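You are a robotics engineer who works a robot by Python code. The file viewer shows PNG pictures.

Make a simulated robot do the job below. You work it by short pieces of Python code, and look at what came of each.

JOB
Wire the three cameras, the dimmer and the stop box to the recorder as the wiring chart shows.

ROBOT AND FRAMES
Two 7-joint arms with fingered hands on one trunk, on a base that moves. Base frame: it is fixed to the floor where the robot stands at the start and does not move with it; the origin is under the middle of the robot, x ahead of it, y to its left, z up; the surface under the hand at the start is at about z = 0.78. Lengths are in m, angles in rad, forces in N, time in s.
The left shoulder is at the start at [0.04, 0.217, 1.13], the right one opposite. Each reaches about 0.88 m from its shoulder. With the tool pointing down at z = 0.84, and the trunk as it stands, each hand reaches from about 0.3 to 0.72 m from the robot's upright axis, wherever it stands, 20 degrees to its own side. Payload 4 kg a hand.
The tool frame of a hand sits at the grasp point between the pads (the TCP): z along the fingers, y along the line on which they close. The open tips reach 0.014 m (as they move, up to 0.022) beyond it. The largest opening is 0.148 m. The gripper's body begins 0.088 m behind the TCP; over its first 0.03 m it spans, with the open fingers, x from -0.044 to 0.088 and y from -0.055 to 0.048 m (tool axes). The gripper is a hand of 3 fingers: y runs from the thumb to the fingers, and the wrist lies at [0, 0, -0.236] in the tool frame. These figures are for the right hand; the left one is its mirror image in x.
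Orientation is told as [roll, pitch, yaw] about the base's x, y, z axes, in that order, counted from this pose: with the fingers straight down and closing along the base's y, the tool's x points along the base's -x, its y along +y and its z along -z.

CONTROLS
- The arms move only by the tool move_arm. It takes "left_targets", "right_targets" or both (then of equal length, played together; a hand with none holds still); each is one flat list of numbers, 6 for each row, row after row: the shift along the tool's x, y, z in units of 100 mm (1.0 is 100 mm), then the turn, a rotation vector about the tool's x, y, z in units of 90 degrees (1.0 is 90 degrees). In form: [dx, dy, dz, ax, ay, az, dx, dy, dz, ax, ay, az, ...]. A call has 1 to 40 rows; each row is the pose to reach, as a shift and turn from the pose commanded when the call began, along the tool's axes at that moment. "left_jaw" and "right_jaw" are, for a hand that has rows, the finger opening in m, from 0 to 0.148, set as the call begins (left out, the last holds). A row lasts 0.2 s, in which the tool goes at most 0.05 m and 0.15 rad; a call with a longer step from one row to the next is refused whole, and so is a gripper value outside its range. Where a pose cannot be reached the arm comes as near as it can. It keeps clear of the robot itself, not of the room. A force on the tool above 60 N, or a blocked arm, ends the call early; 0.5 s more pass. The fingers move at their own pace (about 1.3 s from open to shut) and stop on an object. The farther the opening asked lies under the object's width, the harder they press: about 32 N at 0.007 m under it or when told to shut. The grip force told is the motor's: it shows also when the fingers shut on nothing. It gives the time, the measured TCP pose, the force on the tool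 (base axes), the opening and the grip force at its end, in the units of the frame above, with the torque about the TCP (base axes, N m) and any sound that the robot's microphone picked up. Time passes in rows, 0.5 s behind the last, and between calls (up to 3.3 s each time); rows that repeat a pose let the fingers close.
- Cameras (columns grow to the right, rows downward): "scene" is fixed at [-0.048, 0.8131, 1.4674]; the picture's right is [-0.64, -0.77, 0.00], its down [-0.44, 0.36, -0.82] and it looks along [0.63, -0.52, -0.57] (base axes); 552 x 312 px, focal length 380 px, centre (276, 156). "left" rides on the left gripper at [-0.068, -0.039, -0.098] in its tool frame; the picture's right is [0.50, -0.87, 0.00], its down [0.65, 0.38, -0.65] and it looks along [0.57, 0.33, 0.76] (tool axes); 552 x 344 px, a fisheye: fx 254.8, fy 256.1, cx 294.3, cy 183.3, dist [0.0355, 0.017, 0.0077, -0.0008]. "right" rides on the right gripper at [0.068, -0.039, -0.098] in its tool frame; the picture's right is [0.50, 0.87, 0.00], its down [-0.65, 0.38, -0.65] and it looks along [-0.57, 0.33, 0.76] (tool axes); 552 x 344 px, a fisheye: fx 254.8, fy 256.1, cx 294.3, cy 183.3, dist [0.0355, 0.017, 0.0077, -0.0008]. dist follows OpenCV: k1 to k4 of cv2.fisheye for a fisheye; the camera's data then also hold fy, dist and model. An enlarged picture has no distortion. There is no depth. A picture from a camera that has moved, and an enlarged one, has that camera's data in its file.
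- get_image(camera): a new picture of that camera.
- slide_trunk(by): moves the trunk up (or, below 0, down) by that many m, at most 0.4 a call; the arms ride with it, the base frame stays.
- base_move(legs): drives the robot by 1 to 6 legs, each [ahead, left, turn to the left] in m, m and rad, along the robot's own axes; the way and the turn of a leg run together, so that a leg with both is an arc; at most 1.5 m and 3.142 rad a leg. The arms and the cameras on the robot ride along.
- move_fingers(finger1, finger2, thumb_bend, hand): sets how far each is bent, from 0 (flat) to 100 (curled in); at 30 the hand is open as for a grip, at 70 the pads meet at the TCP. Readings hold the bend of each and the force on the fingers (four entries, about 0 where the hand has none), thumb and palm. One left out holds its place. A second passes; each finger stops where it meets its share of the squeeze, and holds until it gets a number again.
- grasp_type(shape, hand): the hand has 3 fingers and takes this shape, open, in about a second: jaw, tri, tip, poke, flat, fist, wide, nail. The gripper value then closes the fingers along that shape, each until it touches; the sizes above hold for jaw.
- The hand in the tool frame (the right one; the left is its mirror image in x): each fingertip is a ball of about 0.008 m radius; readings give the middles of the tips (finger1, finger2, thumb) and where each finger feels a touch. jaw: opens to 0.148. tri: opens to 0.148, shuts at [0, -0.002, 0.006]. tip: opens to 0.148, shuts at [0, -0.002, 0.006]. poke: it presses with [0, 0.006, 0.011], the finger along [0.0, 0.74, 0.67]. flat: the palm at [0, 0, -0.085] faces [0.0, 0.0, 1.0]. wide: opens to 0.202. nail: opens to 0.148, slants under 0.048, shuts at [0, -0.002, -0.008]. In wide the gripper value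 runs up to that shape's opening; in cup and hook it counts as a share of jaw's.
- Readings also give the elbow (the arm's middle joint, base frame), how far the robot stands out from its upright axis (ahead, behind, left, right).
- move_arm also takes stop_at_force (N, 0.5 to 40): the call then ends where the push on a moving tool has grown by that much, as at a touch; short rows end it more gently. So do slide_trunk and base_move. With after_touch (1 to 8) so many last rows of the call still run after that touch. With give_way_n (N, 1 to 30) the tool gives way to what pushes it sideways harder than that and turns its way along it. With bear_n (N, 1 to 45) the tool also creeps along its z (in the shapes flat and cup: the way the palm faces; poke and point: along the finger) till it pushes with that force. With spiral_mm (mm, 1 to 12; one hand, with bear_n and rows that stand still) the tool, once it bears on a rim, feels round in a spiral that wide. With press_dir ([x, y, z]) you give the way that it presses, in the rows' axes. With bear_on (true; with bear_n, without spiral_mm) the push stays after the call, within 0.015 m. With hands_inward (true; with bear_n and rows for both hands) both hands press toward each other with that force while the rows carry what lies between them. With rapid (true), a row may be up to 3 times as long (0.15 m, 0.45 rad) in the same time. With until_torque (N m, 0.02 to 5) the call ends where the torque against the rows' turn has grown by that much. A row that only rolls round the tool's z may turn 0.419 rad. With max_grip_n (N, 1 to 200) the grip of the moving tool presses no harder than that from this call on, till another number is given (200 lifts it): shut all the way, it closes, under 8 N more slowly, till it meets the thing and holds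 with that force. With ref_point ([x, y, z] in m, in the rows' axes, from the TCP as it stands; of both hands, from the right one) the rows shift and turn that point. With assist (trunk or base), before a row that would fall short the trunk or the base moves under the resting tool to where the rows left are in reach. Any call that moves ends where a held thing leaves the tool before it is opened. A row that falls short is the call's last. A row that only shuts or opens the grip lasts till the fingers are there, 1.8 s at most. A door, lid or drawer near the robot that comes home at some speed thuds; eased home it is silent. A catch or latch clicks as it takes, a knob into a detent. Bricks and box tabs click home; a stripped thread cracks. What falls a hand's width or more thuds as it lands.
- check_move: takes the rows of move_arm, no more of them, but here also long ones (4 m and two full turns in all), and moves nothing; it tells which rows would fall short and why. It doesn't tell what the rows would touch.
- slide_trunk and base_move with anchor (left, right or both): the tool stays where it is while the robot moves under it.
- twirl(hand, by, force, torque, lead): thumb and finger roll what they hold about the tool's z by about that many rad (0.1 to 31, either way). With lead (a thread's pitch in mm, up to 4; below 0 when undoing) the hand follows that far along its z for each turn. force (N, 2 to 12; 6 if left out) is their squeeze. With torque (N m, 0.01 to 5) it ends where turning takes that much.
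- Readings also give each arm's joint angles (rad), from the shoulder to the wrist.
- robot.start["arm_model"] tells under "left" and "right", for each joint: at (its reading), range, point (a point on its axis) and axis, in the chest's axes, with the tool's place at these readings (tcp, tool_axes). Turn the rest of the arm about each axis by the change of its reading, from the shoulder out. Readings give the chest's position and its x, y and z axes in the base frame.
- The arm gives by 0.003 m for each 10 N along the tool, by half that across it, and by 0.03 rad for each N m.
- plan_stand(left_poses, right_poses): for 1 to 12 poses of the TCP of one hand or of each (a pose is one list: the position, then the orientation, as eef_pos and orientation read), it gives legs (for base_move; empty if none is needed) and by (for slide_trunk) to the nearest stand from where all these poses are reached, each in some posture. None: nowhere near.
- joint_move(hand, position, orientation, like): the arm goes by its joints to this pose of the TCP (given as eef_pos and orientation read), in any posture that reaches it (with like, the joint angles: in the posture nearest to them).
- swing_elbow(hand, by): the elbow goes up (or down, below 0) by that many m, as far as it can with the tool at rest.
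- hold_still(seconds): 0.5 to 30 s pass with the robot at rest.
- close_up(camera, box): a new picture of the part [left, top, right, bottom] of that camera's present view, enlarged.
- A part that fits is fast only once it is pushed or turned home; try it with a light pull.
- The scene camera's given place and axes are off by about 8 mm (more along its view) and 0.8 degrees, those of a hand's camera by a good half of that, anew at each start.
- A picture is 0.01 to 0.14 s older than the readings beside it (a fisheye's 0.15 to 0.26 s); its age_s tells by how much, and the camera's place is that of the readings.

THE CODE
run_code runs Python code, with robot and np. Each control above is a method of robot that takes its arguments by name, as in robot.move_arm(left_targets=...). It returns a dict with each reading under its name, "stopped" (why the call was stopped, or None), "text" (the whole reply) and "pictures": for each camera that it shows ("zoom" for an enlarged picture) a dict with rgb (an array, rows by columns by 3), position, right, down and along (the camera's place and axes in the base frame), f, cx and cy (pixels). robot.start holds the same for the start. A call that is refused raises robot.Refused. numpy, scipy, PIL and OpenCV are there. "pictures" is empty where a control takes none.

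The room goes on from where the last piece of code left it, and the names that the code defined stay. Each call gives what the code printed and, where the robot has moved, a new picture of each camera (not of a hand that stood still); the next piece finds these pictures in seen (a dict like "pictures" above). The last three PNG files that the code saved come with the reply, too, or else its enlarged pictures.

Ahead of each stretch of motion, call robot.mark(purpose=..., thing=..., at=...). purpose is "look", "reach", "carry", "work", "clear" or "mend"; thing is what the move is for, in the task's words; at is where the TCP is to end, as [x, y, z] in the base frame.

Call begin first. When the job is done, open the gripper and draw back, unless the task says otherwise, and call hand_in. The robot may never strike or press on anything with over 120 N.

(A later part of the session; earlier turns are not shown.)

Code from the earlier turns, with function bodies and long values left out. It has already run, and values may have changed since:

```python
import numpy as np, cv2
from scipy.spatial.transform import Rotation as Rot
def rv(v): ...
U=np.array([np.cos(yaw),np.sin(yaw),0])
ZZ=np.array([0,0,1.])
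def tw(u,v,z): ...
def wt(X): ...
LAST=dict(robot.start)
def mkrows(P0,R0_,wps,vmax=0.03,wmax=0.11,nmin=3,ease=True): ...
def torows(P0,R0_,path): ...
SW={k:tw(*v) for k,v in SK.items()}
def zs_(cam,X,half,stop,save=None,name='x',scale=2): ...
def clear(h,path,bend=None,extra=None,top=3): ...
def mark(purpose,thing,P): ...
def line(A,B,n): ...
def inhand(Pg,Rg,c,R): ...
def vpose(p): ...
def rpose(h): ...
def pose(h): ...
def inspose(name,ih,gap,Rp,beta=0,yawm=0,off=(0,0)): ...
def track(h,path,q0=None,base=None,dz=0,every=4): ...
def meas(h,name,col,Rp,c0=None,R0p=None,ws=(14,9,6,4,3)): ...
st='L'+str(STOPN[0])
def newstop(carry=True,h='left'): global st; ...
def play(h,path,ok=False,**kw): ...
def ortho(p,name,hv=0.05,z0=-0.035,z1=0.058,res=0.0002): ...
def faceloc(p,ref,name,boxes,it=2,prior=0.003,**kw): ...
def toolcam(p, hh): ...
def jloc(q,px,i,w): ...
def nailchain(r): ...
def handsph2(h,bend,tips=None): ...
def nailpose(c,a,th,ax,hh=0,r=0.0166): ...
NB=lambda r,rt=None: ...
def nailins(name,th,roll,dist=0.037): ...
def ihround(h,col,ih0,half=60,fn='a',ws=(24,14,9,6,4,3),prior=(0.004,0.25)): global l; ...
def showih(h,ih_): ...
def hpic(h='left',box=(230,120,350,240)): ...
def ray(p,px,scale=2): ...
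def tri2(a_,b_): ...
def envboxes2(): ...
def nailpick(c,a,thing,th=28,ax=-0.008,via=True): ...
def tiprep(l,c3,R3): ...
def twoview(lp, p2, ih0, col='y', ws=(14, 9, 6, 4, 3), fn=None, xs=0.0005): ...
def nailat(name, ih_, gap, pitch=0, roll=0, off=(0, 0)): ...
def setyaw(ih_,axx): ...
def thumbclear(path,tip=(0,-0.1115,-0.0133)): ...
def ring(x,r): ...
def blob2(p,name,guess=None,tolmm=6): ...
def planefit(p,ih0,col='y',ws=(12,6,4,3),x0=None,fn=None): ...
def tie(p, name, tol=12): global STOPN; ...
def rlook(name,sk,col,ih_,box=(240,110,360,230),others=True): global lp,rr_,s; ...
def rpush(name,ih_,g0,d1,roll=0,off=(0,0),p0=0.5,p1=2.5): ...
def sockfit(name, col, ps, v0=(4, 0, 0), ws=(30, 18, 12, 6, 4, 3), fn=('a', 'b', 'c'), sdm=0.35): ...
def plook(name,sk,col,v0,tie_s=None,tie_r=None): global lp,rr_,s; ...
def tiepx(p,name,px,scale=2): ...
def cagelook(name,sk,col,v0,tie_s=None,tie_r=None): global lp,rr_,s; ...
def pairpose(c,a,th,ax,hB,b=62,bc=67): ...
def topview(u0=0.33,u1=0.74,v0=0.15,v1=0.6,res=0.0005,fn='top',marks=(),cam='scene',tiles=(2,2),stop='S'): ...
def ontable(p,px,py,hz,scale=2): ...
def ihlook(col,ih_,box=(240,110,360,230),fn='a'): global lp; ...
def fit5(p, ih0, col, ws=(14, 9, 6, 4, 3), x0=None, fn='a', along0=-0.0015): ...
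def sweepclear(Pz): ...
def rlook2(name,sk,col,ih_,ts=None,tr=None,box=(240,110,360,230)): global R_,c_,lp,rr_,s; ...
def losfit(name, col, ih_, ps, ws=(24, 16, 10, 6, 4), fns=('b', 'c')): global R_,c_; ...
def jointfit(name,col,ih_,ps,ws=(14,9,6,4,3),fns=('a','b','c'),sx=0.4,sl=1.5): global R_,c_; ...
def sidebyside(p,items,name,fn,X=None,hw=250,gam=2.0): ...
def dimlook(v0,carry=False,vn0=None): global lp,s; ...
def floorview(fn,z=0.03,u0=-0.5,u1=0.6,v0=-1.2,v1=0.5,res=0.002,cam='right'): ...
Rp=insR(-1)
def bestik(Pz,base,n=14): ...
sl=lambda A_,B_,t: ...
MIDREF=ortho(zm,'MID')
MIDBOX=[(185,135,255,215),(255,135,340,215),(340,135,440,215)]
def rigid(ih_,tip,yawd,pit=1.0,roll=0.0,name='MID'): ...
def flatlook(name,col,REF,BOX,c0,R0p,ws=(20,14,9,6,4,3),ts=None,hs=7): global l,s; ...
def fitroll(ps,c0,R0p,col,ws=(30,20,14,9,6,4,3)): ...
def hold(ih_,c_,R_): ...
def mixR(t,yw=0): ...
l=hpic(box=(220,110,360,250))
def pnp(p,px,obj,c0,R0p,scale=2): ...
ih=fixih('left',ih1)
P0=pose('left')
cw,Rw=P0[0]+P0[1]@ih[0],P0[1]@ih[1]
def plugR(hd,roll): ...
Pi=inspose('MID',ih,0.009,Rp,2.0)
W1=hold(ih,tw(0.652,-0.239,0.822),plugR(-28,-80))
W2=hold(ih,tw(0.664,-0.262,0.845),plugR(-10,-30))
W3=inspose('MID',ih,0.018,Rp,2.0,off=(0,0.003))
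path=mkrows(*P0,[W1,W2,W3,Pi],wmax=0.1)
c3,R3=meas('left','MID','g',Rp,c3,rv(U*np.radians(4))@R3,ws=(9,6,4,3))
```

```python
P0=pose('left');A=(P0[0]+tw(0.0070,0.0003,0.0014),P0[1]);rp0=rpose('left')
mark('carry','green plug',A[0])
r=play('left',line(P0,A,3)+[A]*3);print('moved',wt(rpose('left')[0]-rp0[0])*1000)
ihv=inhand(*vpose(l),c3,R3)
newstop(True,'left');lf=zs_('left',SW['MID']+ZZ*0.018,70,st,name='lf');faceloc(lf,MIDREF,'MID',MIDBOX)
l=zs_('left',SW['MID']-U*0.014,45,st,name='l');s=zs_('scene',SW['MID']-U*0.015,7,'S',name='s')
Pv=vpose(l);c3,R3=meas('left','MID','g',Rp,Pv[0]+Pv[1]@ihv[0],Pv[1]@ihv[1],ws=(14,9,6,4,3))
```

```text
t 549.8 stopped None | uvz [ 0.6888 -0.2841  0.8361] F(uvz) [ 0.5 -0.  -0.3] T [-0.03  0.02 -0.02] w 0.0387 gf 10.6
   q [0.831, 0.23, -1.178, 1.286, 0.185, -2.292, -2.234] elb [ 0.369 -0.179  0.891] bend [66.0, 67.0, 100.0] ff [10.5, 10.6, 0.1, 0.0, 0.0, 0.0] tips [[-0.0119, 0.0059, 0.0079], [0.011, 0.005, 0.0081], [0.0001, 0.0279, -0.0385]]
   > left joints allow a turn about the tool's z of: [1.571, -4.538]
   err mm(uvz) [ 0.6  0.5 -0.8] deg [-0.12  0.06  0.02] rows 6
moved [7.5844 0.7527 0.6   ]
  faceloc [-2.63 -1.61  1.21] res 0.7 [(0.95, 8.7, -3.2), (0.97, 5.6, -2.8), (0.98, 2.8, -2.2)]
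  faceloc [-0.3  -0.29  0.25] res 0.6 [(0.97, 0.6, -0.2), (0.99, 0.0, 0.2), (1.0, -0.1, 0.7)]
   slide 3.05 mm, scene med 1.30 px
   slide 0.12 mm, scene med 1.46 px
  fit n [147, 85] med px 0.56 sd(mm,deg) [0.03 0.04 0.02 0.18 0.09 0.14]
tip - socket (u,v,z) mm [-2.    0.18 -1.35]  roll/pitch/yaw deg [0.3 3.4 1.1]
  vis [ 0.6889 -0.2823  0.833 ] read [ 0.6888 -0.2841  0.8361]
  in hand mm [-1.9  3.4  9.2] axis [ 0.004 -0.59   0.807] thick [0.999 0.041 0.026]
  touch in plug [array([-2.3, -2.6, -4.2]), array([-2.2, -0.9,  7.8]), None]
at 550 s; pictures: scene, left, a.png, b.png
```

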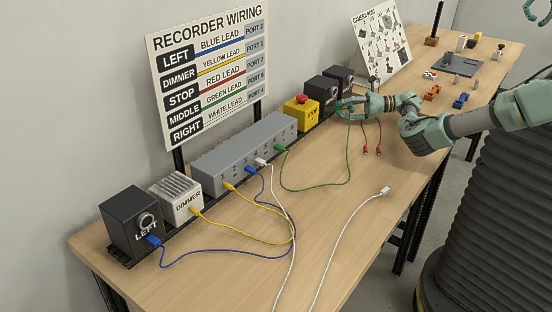

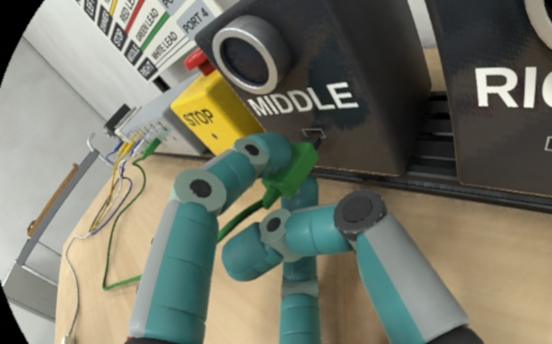

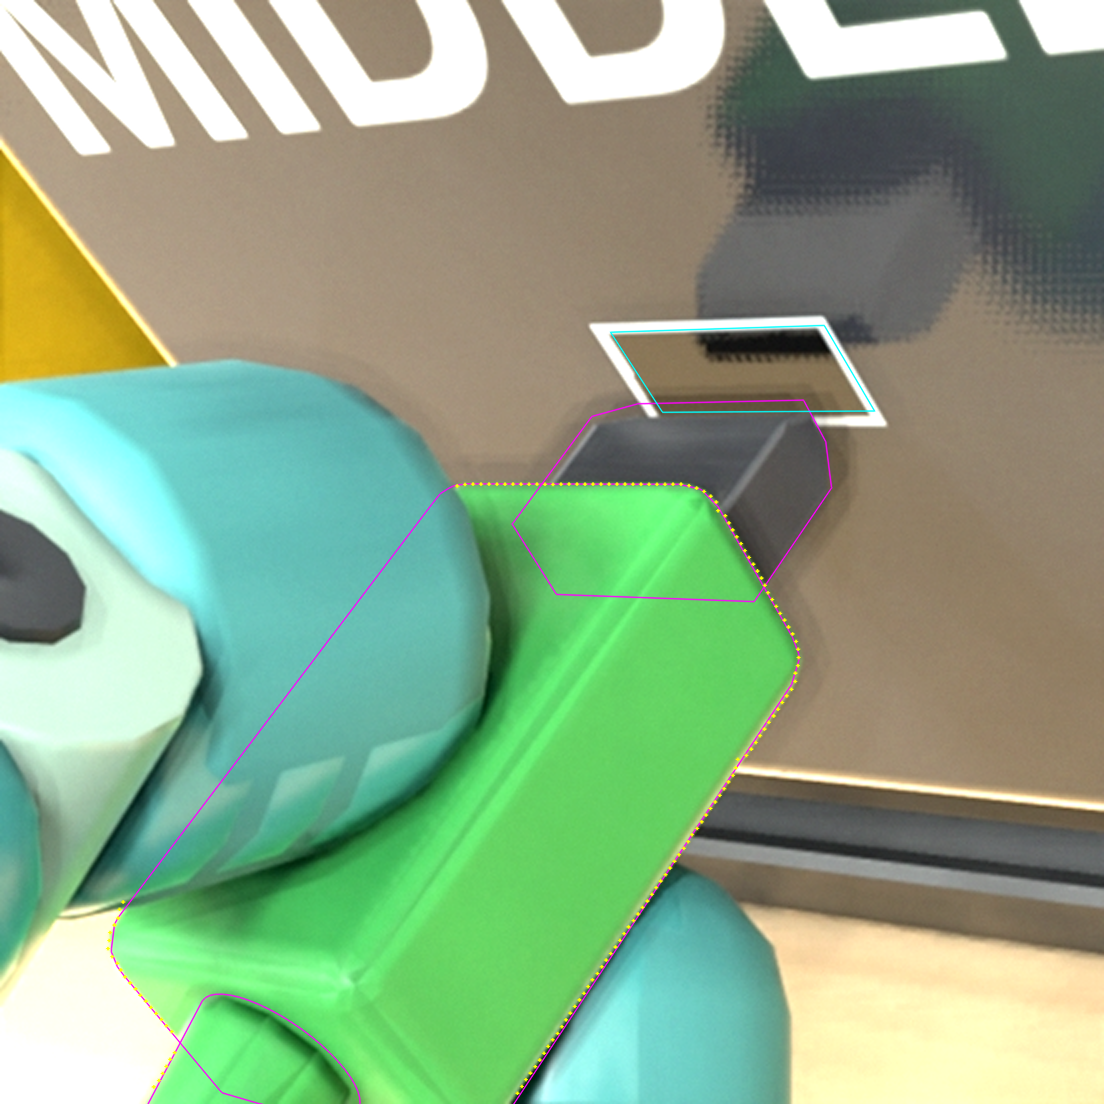

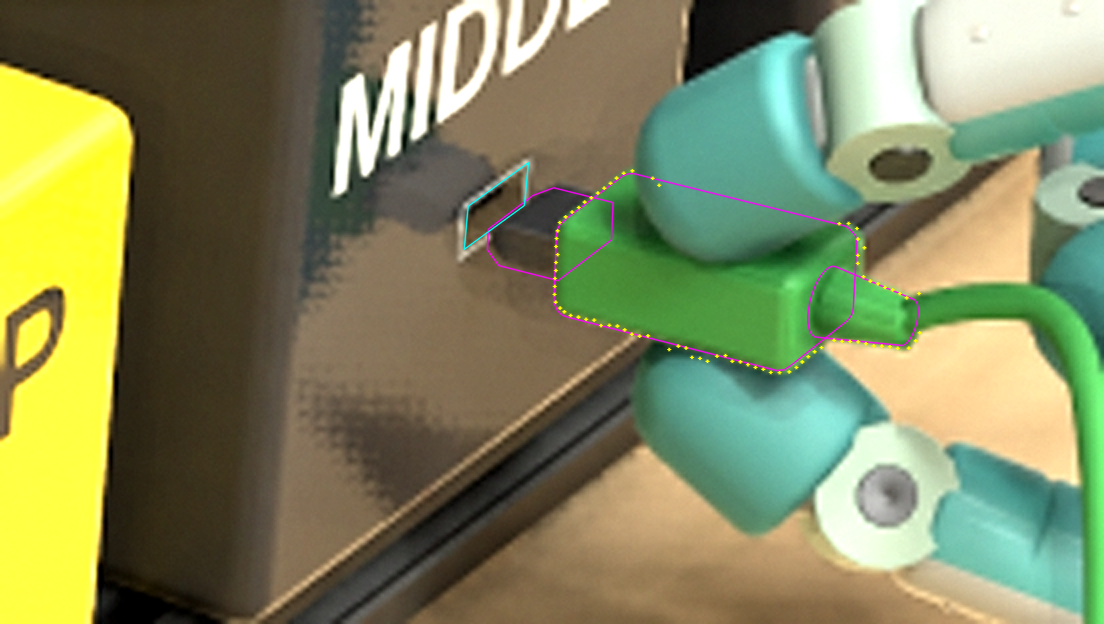

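```python
def nudge(h,tipw,d_mm,rpy=(0,0,0)):
    # pose after turning about the point tipw (in the frame of vpose(l)) and shifting by d_mm (uvz)
    P0,R0_=pose(h);Rr=rv(tw(*np.radians(rpy)));arm=vpose(l)[0]-tipw
    return P0+Rr@arm-arm+tw(*np.array(d_mm)*1e-3),Rr@R0_
def relook(name,col,REF,BOX,ihv,carry=False):
    global l,s
    newstop(carry,'left');lf=zs_('left',SW[name]+ZZ*0.018,70,st,name='lf');faceloc(lf,REF,name,BOX)
    l=zs_('left',SW[name]-U*0.014,45,st,name='l');s=zs_('scene',SW[name]-U*0.015,7,'S',name='s')
    Pv=vpose(l);return meas('left',name,col,Rp,Pv[0]+Pv[1]@ihv[0],Pv[1]@ihv[1],ws=(20,14,9,6,4,3))
tip=c3+R3[:,0]*0.0244;ihv=inhand(*vpose(l),c3,R3)
P0=pose('left');A=nudge('left',tip,(1.2,0,1.4),(0,-1.3,-0.5));rp0=rpose('left')
mark('work','green plug',A[0])
r=play('left',line(P0,A,2)+[A]*2);print('moved',wt(rpose('left')[0]-rp0[0])*1000,'cmd',wt(A[0]-P0[0])*1000)
c3,R3=relook('MID','g',MIDREF,MIDBOX,ihv)
```

```text
t 550.8 stopped None | uvz [ 0.6866 -0.2836  0.837 ] F(uvz) [ 0.3 -0.5  0.2] T [-0.01  0.02  0.01] w 0.0387 gf 10.9
   q [0.829, 0.236, -1.19, 1.29, 0.169, -2.286, -2.224] elb [ 0.368 -0.175  0.886] bend [66.0, 67.0, 100.0] ff [10.4, 10.6, 0.0, 0.0, 0.0, 0.1] tips [[-0.0119, 0.0059, 0.0079], [0.011, 0.005, 0.0081], [0.0001, 0.0279, -0.0385]]
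   > left joints allow a turn about the tool's z of: [1.571, -4.189]
   err mm(uvz) [-3.3  0.3  0.2] deg [ 0.04 -0.15  0.34] rows 4
moved [-2.1394  0.5129  0.9   ] cmd [1.1263 0.2595 0.7253]
  faceloc [-0.25 -0.01 -1.17] res 0.7 [(0.97, 1.5, -7.1), (0.99, 1.1, -6.8), (1.0, 1.0, -6.2)]
  faceloc [-0.    0.01  0.  ] res 0.7 [(0.97, 0.1, -0.4), (0.99, -0.1, -0.1), (0.99, 0.1, 0.5)]
   slide 2.57 mm, scene med 2.02 px
   slide 0.10 mm, scene med 2.20 px
  fit n [154, 82] med px 0.84 sd(mm,deg) [0.03 0.05 0.03 0.2  0.1  0.16]
tip - socket (u,v,z) mm [-1.78  1.25  0.52]  roll/pitch/yaw deg [0.7 2.5 1.3]
  vis [ 0.6889 -0.2814  0.8344] read [ 0.6866 -0.2836  0.837 ]
  in hand mm [-1.8  3.4  9.4] axis [ 0.006 -0.583  0.812] thick [0.999 0.045 0.024]
  touch in plug [array([-2.3, -1.4, -4. ]), array([-2.5, -0.2,  7. ]), None]
at 551 s; pictures: scene, left, a.png, b.png
```

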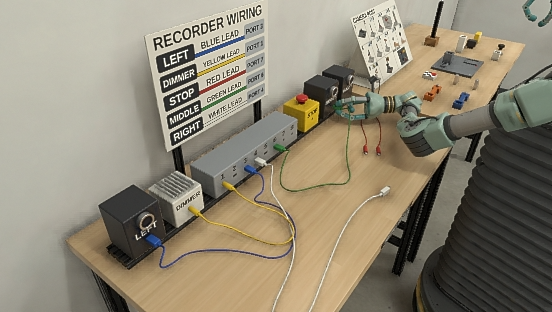

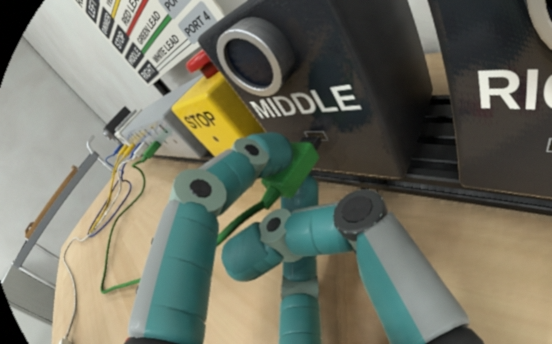

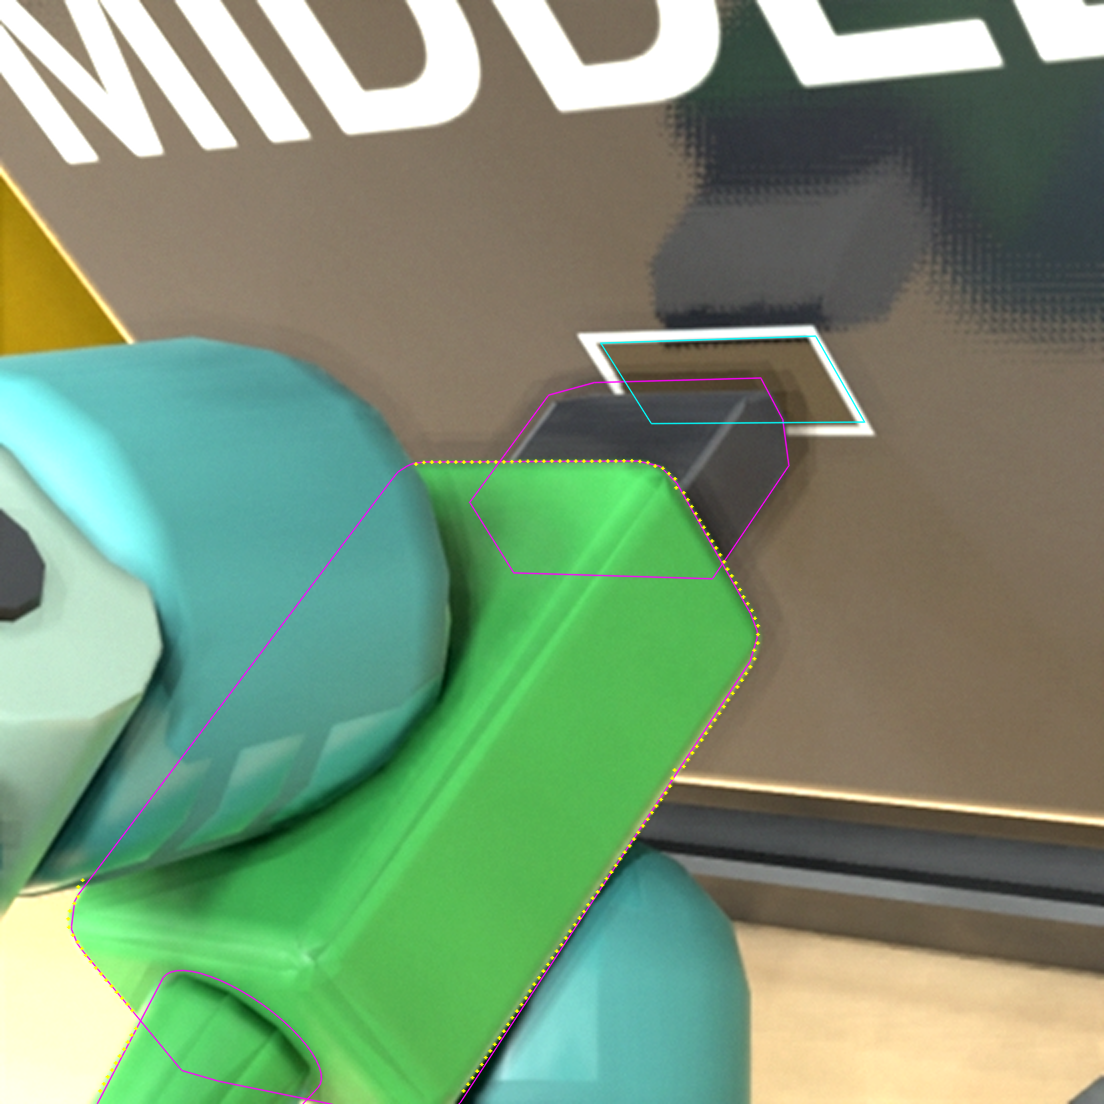

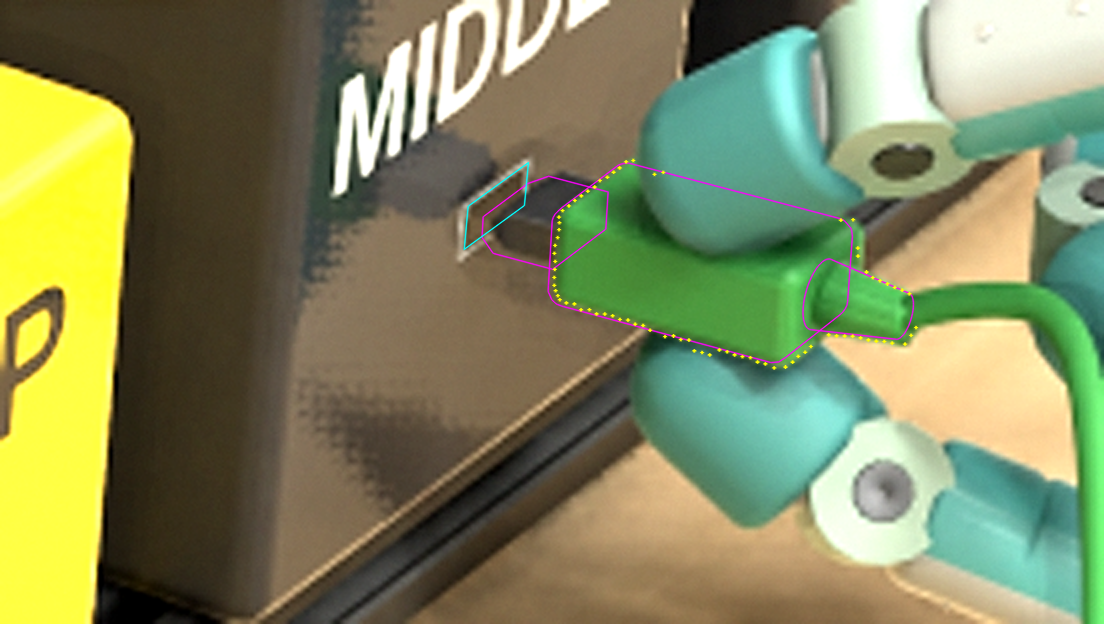

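```python
ihv=inhand(*vpose(l),c3,R3)
c3,R3=relook('MID','g',MIDREF,MIDBOX,ihv)
```

```text
faceloc [-0.25 -0.01 -1.17] res 0.7 [(0.97, 1.5, -7.1), (0.99, 1.1, -6.8), (1.0, 1.0, -6.2)]
  faceloc [-0.  0.  0.] res 0.7 [(0.97, 0.1, -0.4), (0.99, -0.1, -0.1), (0.99, 0.1, 0.5)]
   slide 2.71 mm, scene med 2.26 px
   slide 0.15 mm, scene med 2.58 px
  fit n [154, 80] med px 0.88 sd(mm,deg) [0.04 0.04 0.03 0.22 0.13 0.14]
tip - socket (u,v,z) mm [-1.74  1.33  0.55]  roll/pitch/yaw deg [0.9 2.3 1.5]
  vis [ 0.689  -0.2813  0.8343] read [ 0.6866 -0.2836  0.837 ]
  in hand mm [-1.9  3.4  9.3] axis [ 0.003 -0.581  0.814] thick [0.999 0.045 0.028]
  touch in plug [array([-2.2, -1.5, -3.9]), array([-2.4, -0.4,  7. ]), None]
at 551 s; pictures: a.png, b.png
```

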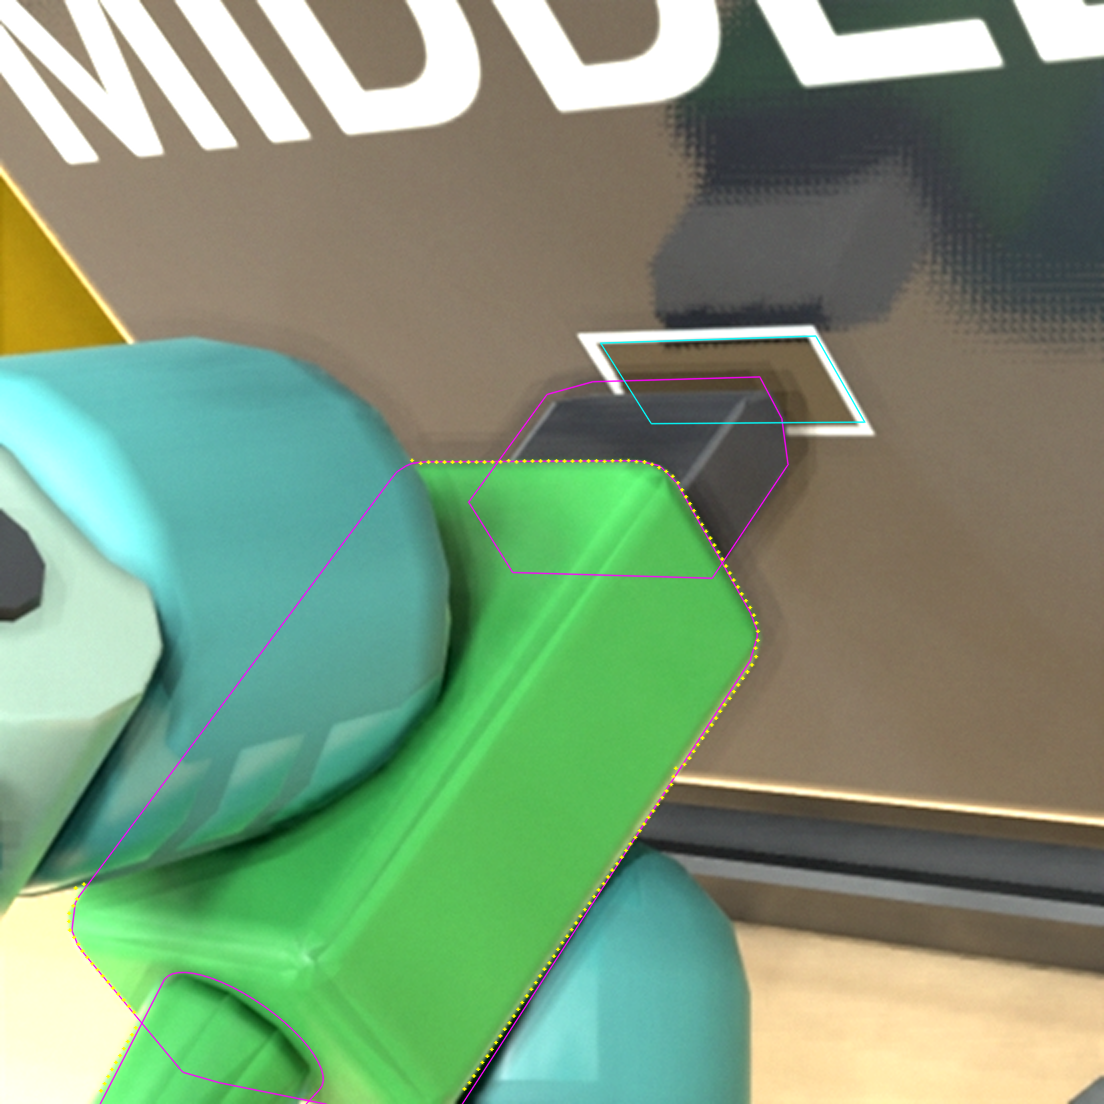

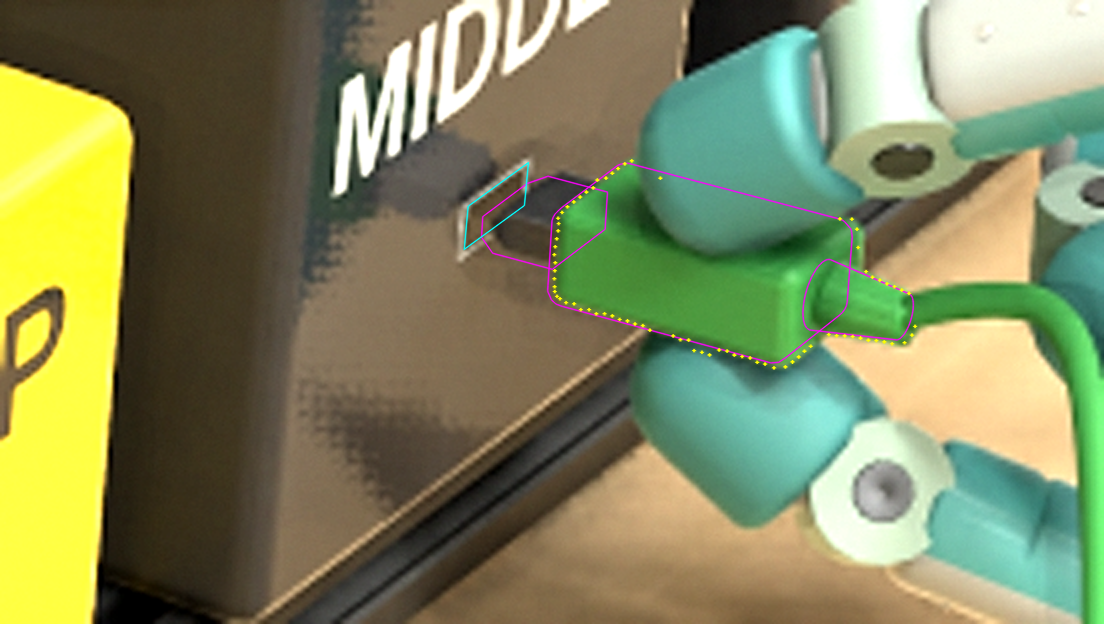

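```python
tip=c3+R3[:,0]*0.0244;ihv=inhand(*vpose(l),c3,R3)
P0=pose('left');A=nudge('left',tip,(1.0,-0.8,-0.3),(0,0,-0.6));B=(A[0]+U*0.0035,A[1]);rp0=rpose('left')
mark('work','green plug',B[0])
r=play('left',[A,A]+line(A,B,3)+[B]*2);print('moved',wt(rpose('left')[0]-rp0[0])*1000,'cmd',wt(B[0]-P0[0])*1000,LAST['left_touch'])
c3,R3=relook('MID','g',MIDREF,MIDBOX,ihv)
```

```text
t 552.2 stopped None | uvz [ 0.6918 -0.2845  0.8373] F(uvz) [-1.9  0.1 -0.3] T [-0.03  0.02  0.03] w 0.0383 gf 10.1
   q [0.84, 0.236, -1.201, 1.276, 0.166, -2.264, -2.22] elb [ 0.371 -0.177  0.887] bend [66.0, 67.0, 100.0] ff [10.6, 11.3, 0.0, 0.0, 0.0, 0.1] tips [[-0.0107, 0.0058, 0.0077], [0.0107, 0.0064, 0.0078], [0.0001, 0.0279, -0.0385]]
   > left joints allow a turn about the tool's z of: [1.571, -4.712]
   err mm(uvz) [ 0.8 -0.5  0.6] deg [-0.02  0.09 -0.41] rows 7
moved [ 5.2239 -0.9438  0.3   ] cmd [ 4.4075 -0.4874 -0.3   ] [[-0.0056, 0.0055, 0.0084], [0.0055, 0.0066, 0.0084], None]
  faceloc [ 0.48  0.11 -0.42] res 0.3 [(0.96, -2.5, -0.6), (0.99, -2.1, -0.4), (0.99, -1.4, -0.3)]
  faceloc [ 0.06  0.06 -0.05] res 0.2 [(0.97, -0.1, -0.2), (0.99, -0.1, -0.0), (0.99, 0.1, 0.1)]
   slide 2.93 mm, scene med 1.54 px
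   slide 0.05 mm, scene med 1.63 px
  fit n [177, 85] med px 0.89 sd(mm,deg) [0.03 0.04 0.03 0.2  0.1  0.12]
tip - socket (u,v,z) mm [ 1.64  0.61 -0.72]  roll/pitch/yaw deg [0.7 3.7 1.6]
  vis [ 0.6928 -0.2822  0.8337] read [ 0.6918 -0.2845  0.8373]
  in hand mm [-1.9  3.7  9. ] axis [ 0.031 -0.57   0.821] thick [0.998 0.065 0.008]
  touch in plug [array([-1.6, -1.3, -3.6]), array([-1.9, -1.6,  7.5]), None]
at 552 s; pictures: scene, left, a.png, b.png
```

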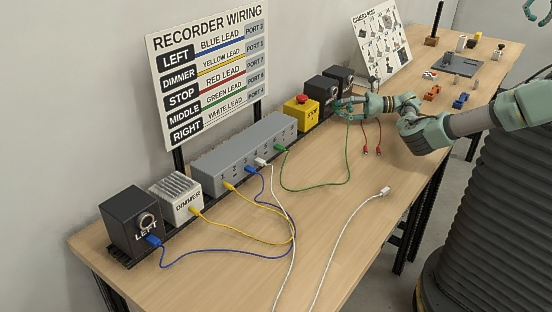

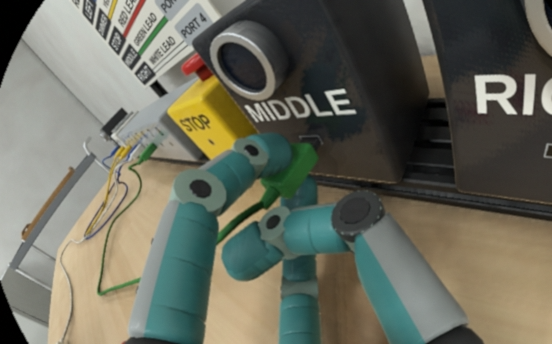

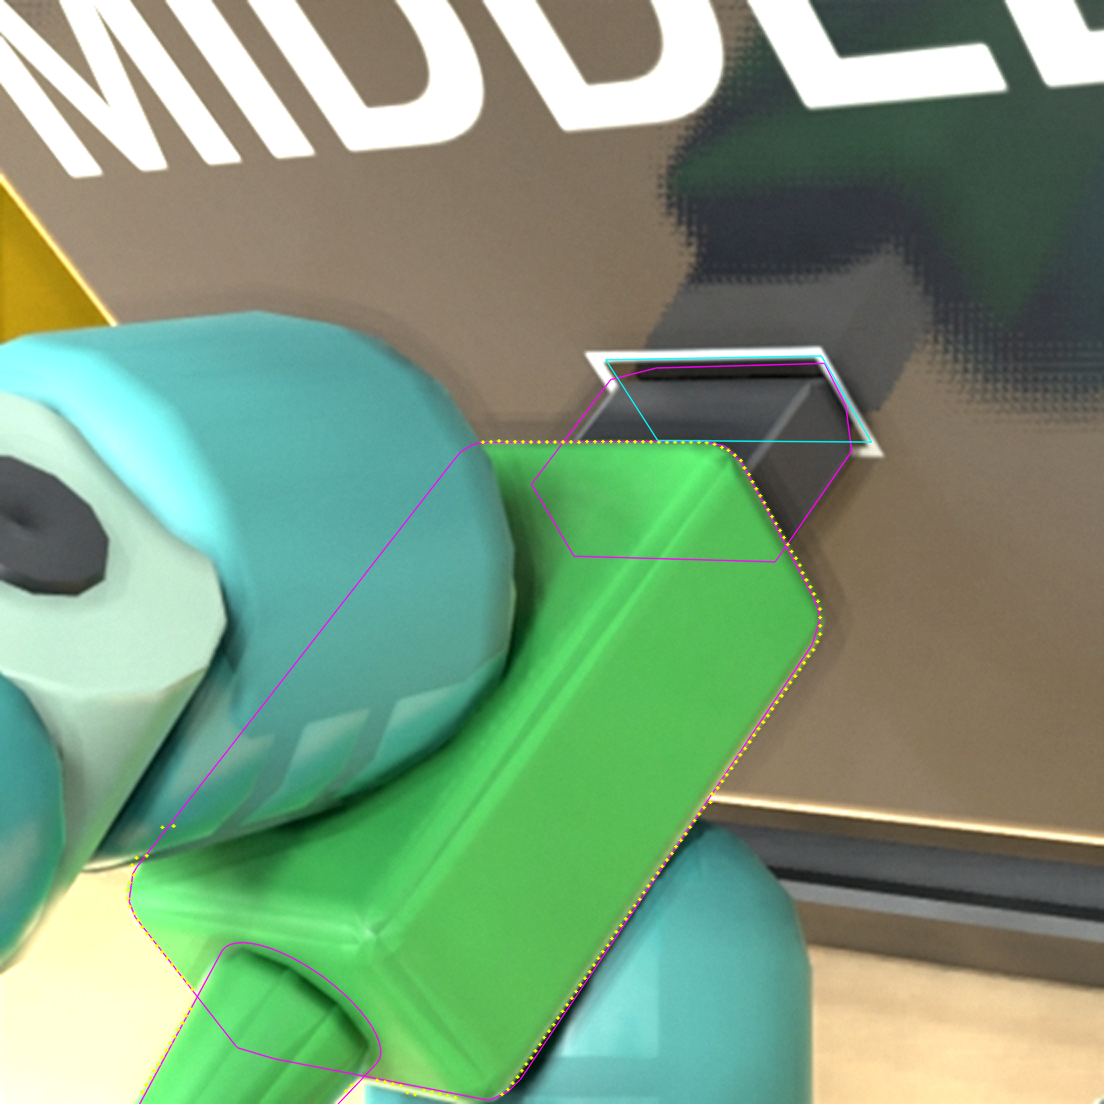

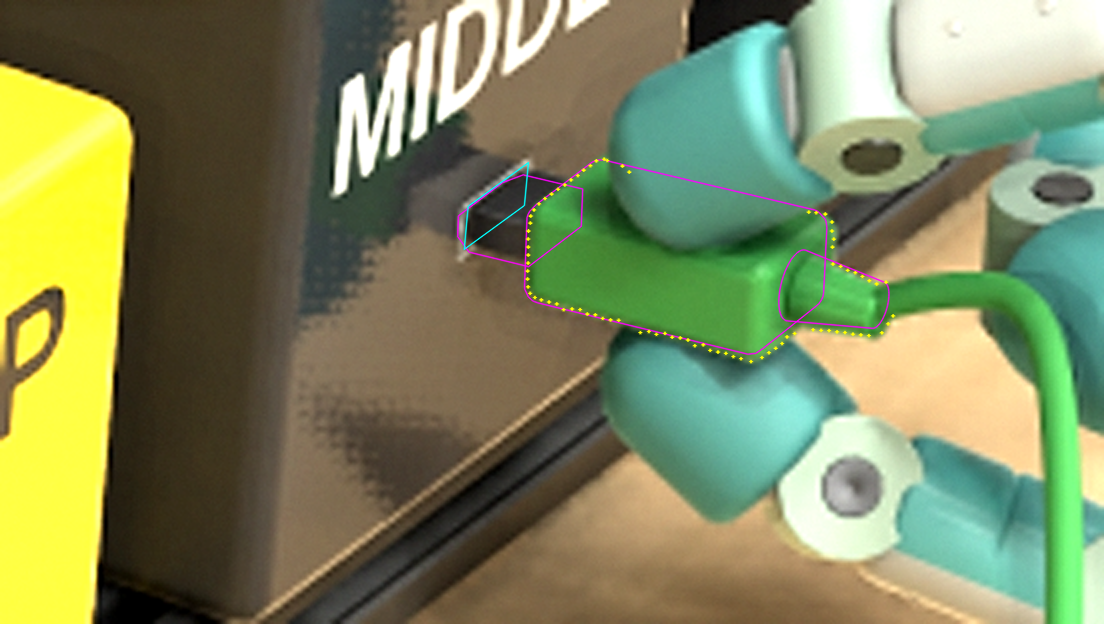

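```python
tip=c3+R3[:,0]*0.0244;ihv=inhand(*vpose(l),c3,R3)
P0=pose('left');A=nudge('left',tip,(0.8,0.1,0.7),(0,-0.7,-0.5));B=(A[0]+U*0.0037,A[1]);rp0=rpose('left')
mark('work','green plug',B[0])
r=play('left',[A]+line(A,B,3)+[B]*2);print('moved',wt(rpose('left')[0]-rp0[0])*1000,'cmd',wt(B[0]-P0[0])*1000,LAST['left_touch'])
c3,R3=relook('MID','g',MIDREF,MIDBOX,ihv)
```

```text
t 553.7 stopped None | uvz [ 0.6958 -0.2843  0.8385] F(uvz) [-6.5 -0.3 -1.2] T [-0.02  0.04  0.06] w 0.0382 gf 11.6
   q [0.848, 0.239, -1.215, 1.265, 0.162, -2.246, -2.224] elb [ 0.37  -0.175  0.894] bend [66.0, 67.0, 100.0] ff [11.2, 12.5, 0.1, 0.1, 0.0, 0.0] tips [[-0.0127, 0.0071, 0.0088], [0.0108, 0.0073, 0.0078], [0.0001, 0.0279, -0.0385]]
   > left joints allow a turn about the tool's z of: [1.571, -4.887]
   err mm(uvz) [-0.5 -0.2  0.9] deg [-0.18  0.01  0.56] rows 6
moved [3.9517 0.1839 1.2   ] cmd [4.4204 0.3568 0.3405] [[-0.0055, 0.007, 0.0082], [0.0059, 0.0063, 0.0082], None]
  faceloc [-0.79 -0.66 -0.92] res 0.6 [(0.96, 1.9, -7.7), (0.98, 0.9, -7.4), (0.99, 0.1, -6.9)]
  faceloc [-0.07 -0.06  0.06] res 0.6 [(0.97, 0.2, -0.3), (0.99, -0.0, -0.0), (0.99, 0.0, 0.5)]
   slide 2.08 mm, scene med 1.54 px
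   slide 0.13 mm, scene med 1.52 px
  fit n [208, 81] med px 0.43 sd(mm,deg) [0.03 0.04 0.03 0.2  0.08 0.11]
tip - socket (u,v,z) mm [ 3.36  0.67 -0.53]  roll/pitch/yaw deg [ 1.5  6.8 -0.8]
  vis [ 0.6957 -0.2825  0.8352] read [ 0.6958 -0.2843  0.8385]
  in hand mm [-1.7  5.6  8.9] axis [ 0.091 -0.594  0.799] thick [ 0.994  0.104 -0.036]
  touch in plug [array([-1.8, -0.9, -3.6]), array([-0.3,  0.3,  7.7]), None]
at 554 s; pictures: scene, a.png, b.png
```

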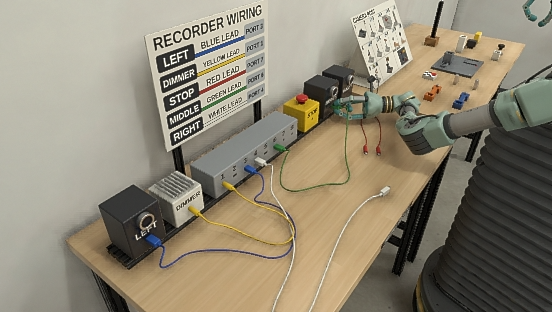

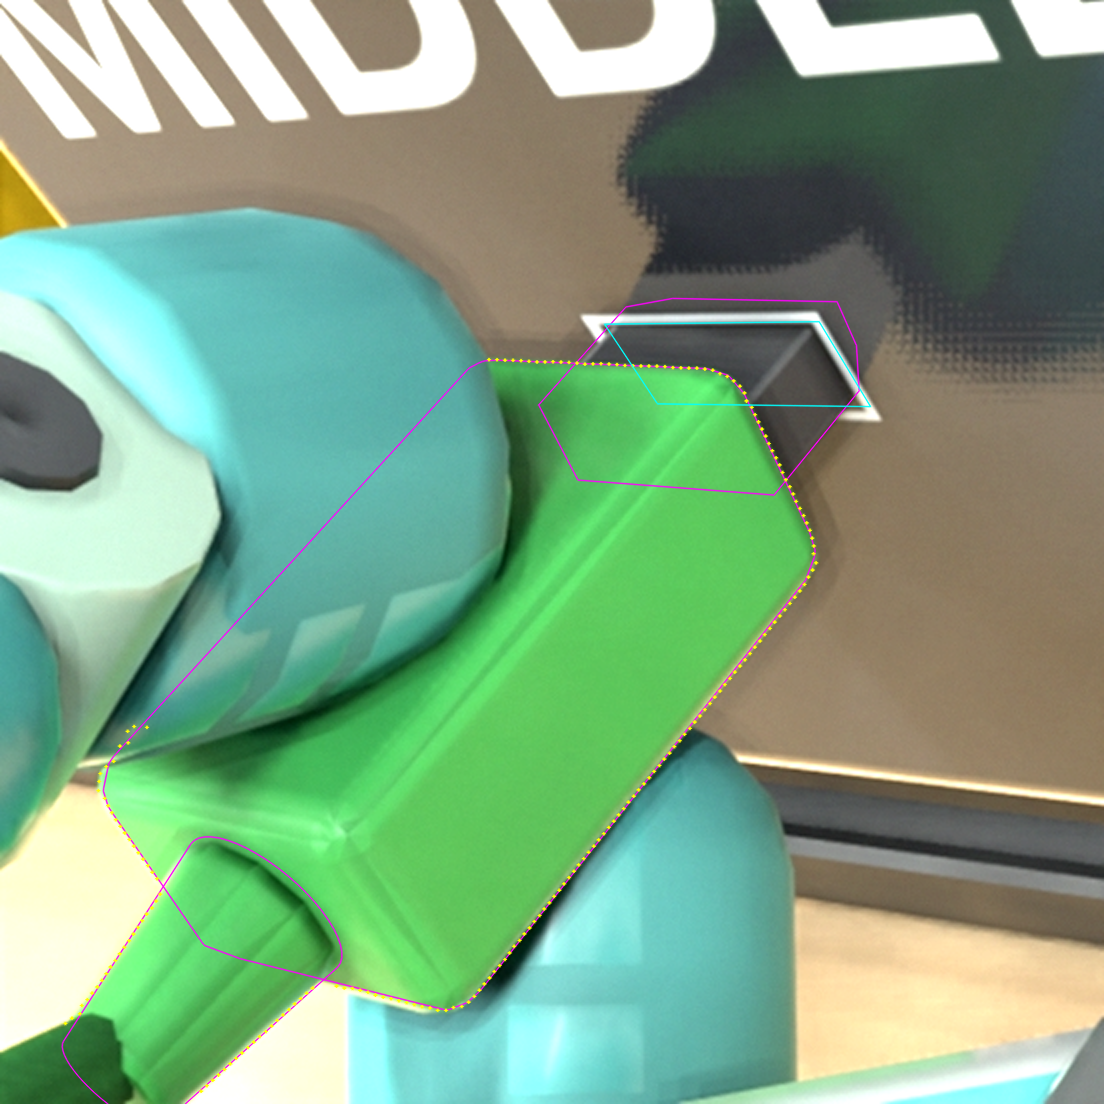

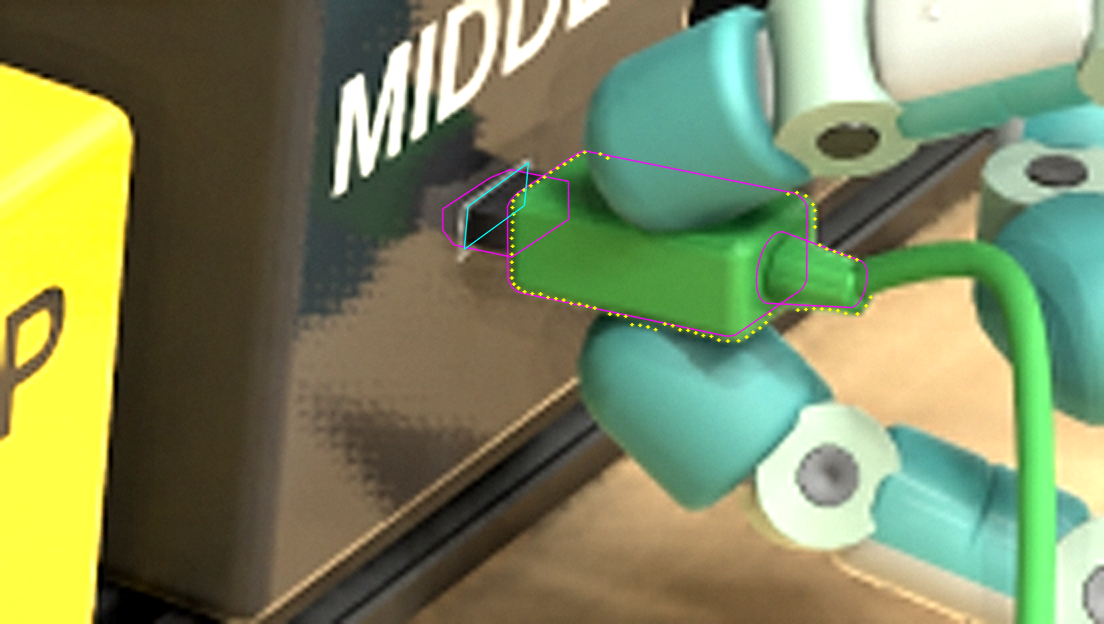

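```python
ihv=inhand(*vpose(l),c3,R3)
P0=pose('left');A=(P0[0]+tw(0.001,0,-0.0018),P0[1]);B=(P0[0]+tw(0.0043,0,-0.0026),P0[1]);rp0=rpose('left')
mark('work','green plug',B[0])
r=play('left',[A]+line(A,B,3)+[B]*2);print('moved',wt(rpose('left')[0]-rp0[0])*1000,'cmd',wt(B[0]-P0[0])*1000,LAST['left_touch'])
c3,R3=relook('MID','g',MIDREF,MIDBOX,ihv)
```

```text
t 555.1 stopped None | uvz [ 0.6982 -0.2847  0.8361] F(uvz) [-11.   -0.    1.1] T [ 0.01 -0.01  0.06] w 0.0381 gf 12.8
   q [0.853, 0.232, -1.223, 1.236, 0.157, -2.229, -2.218] elb [ 0.373 -0.183  0.894] bend [65.0, 67.0, 100.0] ff [12.1, 12.2, 0.1, 0.0, 0.0, 0.1] tips [[-0.0119, 0.0079, 0.0083], [0.0098, 0.0088, 0.0078], [0.0001, 0.0279, -0.0385]]
   > left joints allow a turn about the tool's z of: [1.571, -5.061]
   err mm(uvz) [-1.9 -0.4  0.2] deg [-0.17 -0.03 -0.08] rows 6
moved [ 2.3805 -0.365  -2.4   ] cmd [ 4.3  0.  -2.6] [[-0.0062, 0.0076, 0.0086], [0.0052, 0.0091, 0.0077], None]
  faceloc [-0.3  -0.81 -0.22] res 0.6 [(0.96, -2.0, -2.5), (0.98, -2.4, -2.2), (0.99, -2.7, -1.7)]
  faceloc [-0.04 -0.04  0.03] res 0.6 [(0.97, 0.1, -0.3), (0.99, -0.0, -0.0), (0.99, 0.0, 0.5)]
   slide 2.43 mm, scene med 1.60 px
   slide 0.10 mm, scene med 1.53 px
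  fit n [206, 83] med px 0.53 sd(mm,deg) [0.03 0.04 0.04 0.32 0.11 0.1 ]
tip - socket (u,v,z) mm [ 5.04  0.87 -0.72]  roll/pitch/yaw deg [ 0.   4.7 -1.8]
  vis [ 0.6986 -0.2827  0.8333] read [ 0.6982 -0.2847  0.8361]
  in hand mm [-2.6  7.   8.4] axis [ 0.058 -0.613  0.788] thick [ 0.998  0.064 -0.024]
  touch in plug [array([-0.5, -0.7, -3.6]), array([-1.4, -1. ,  7.9]), None]
at 555 s; pictures: scene, a.png, b.png
```

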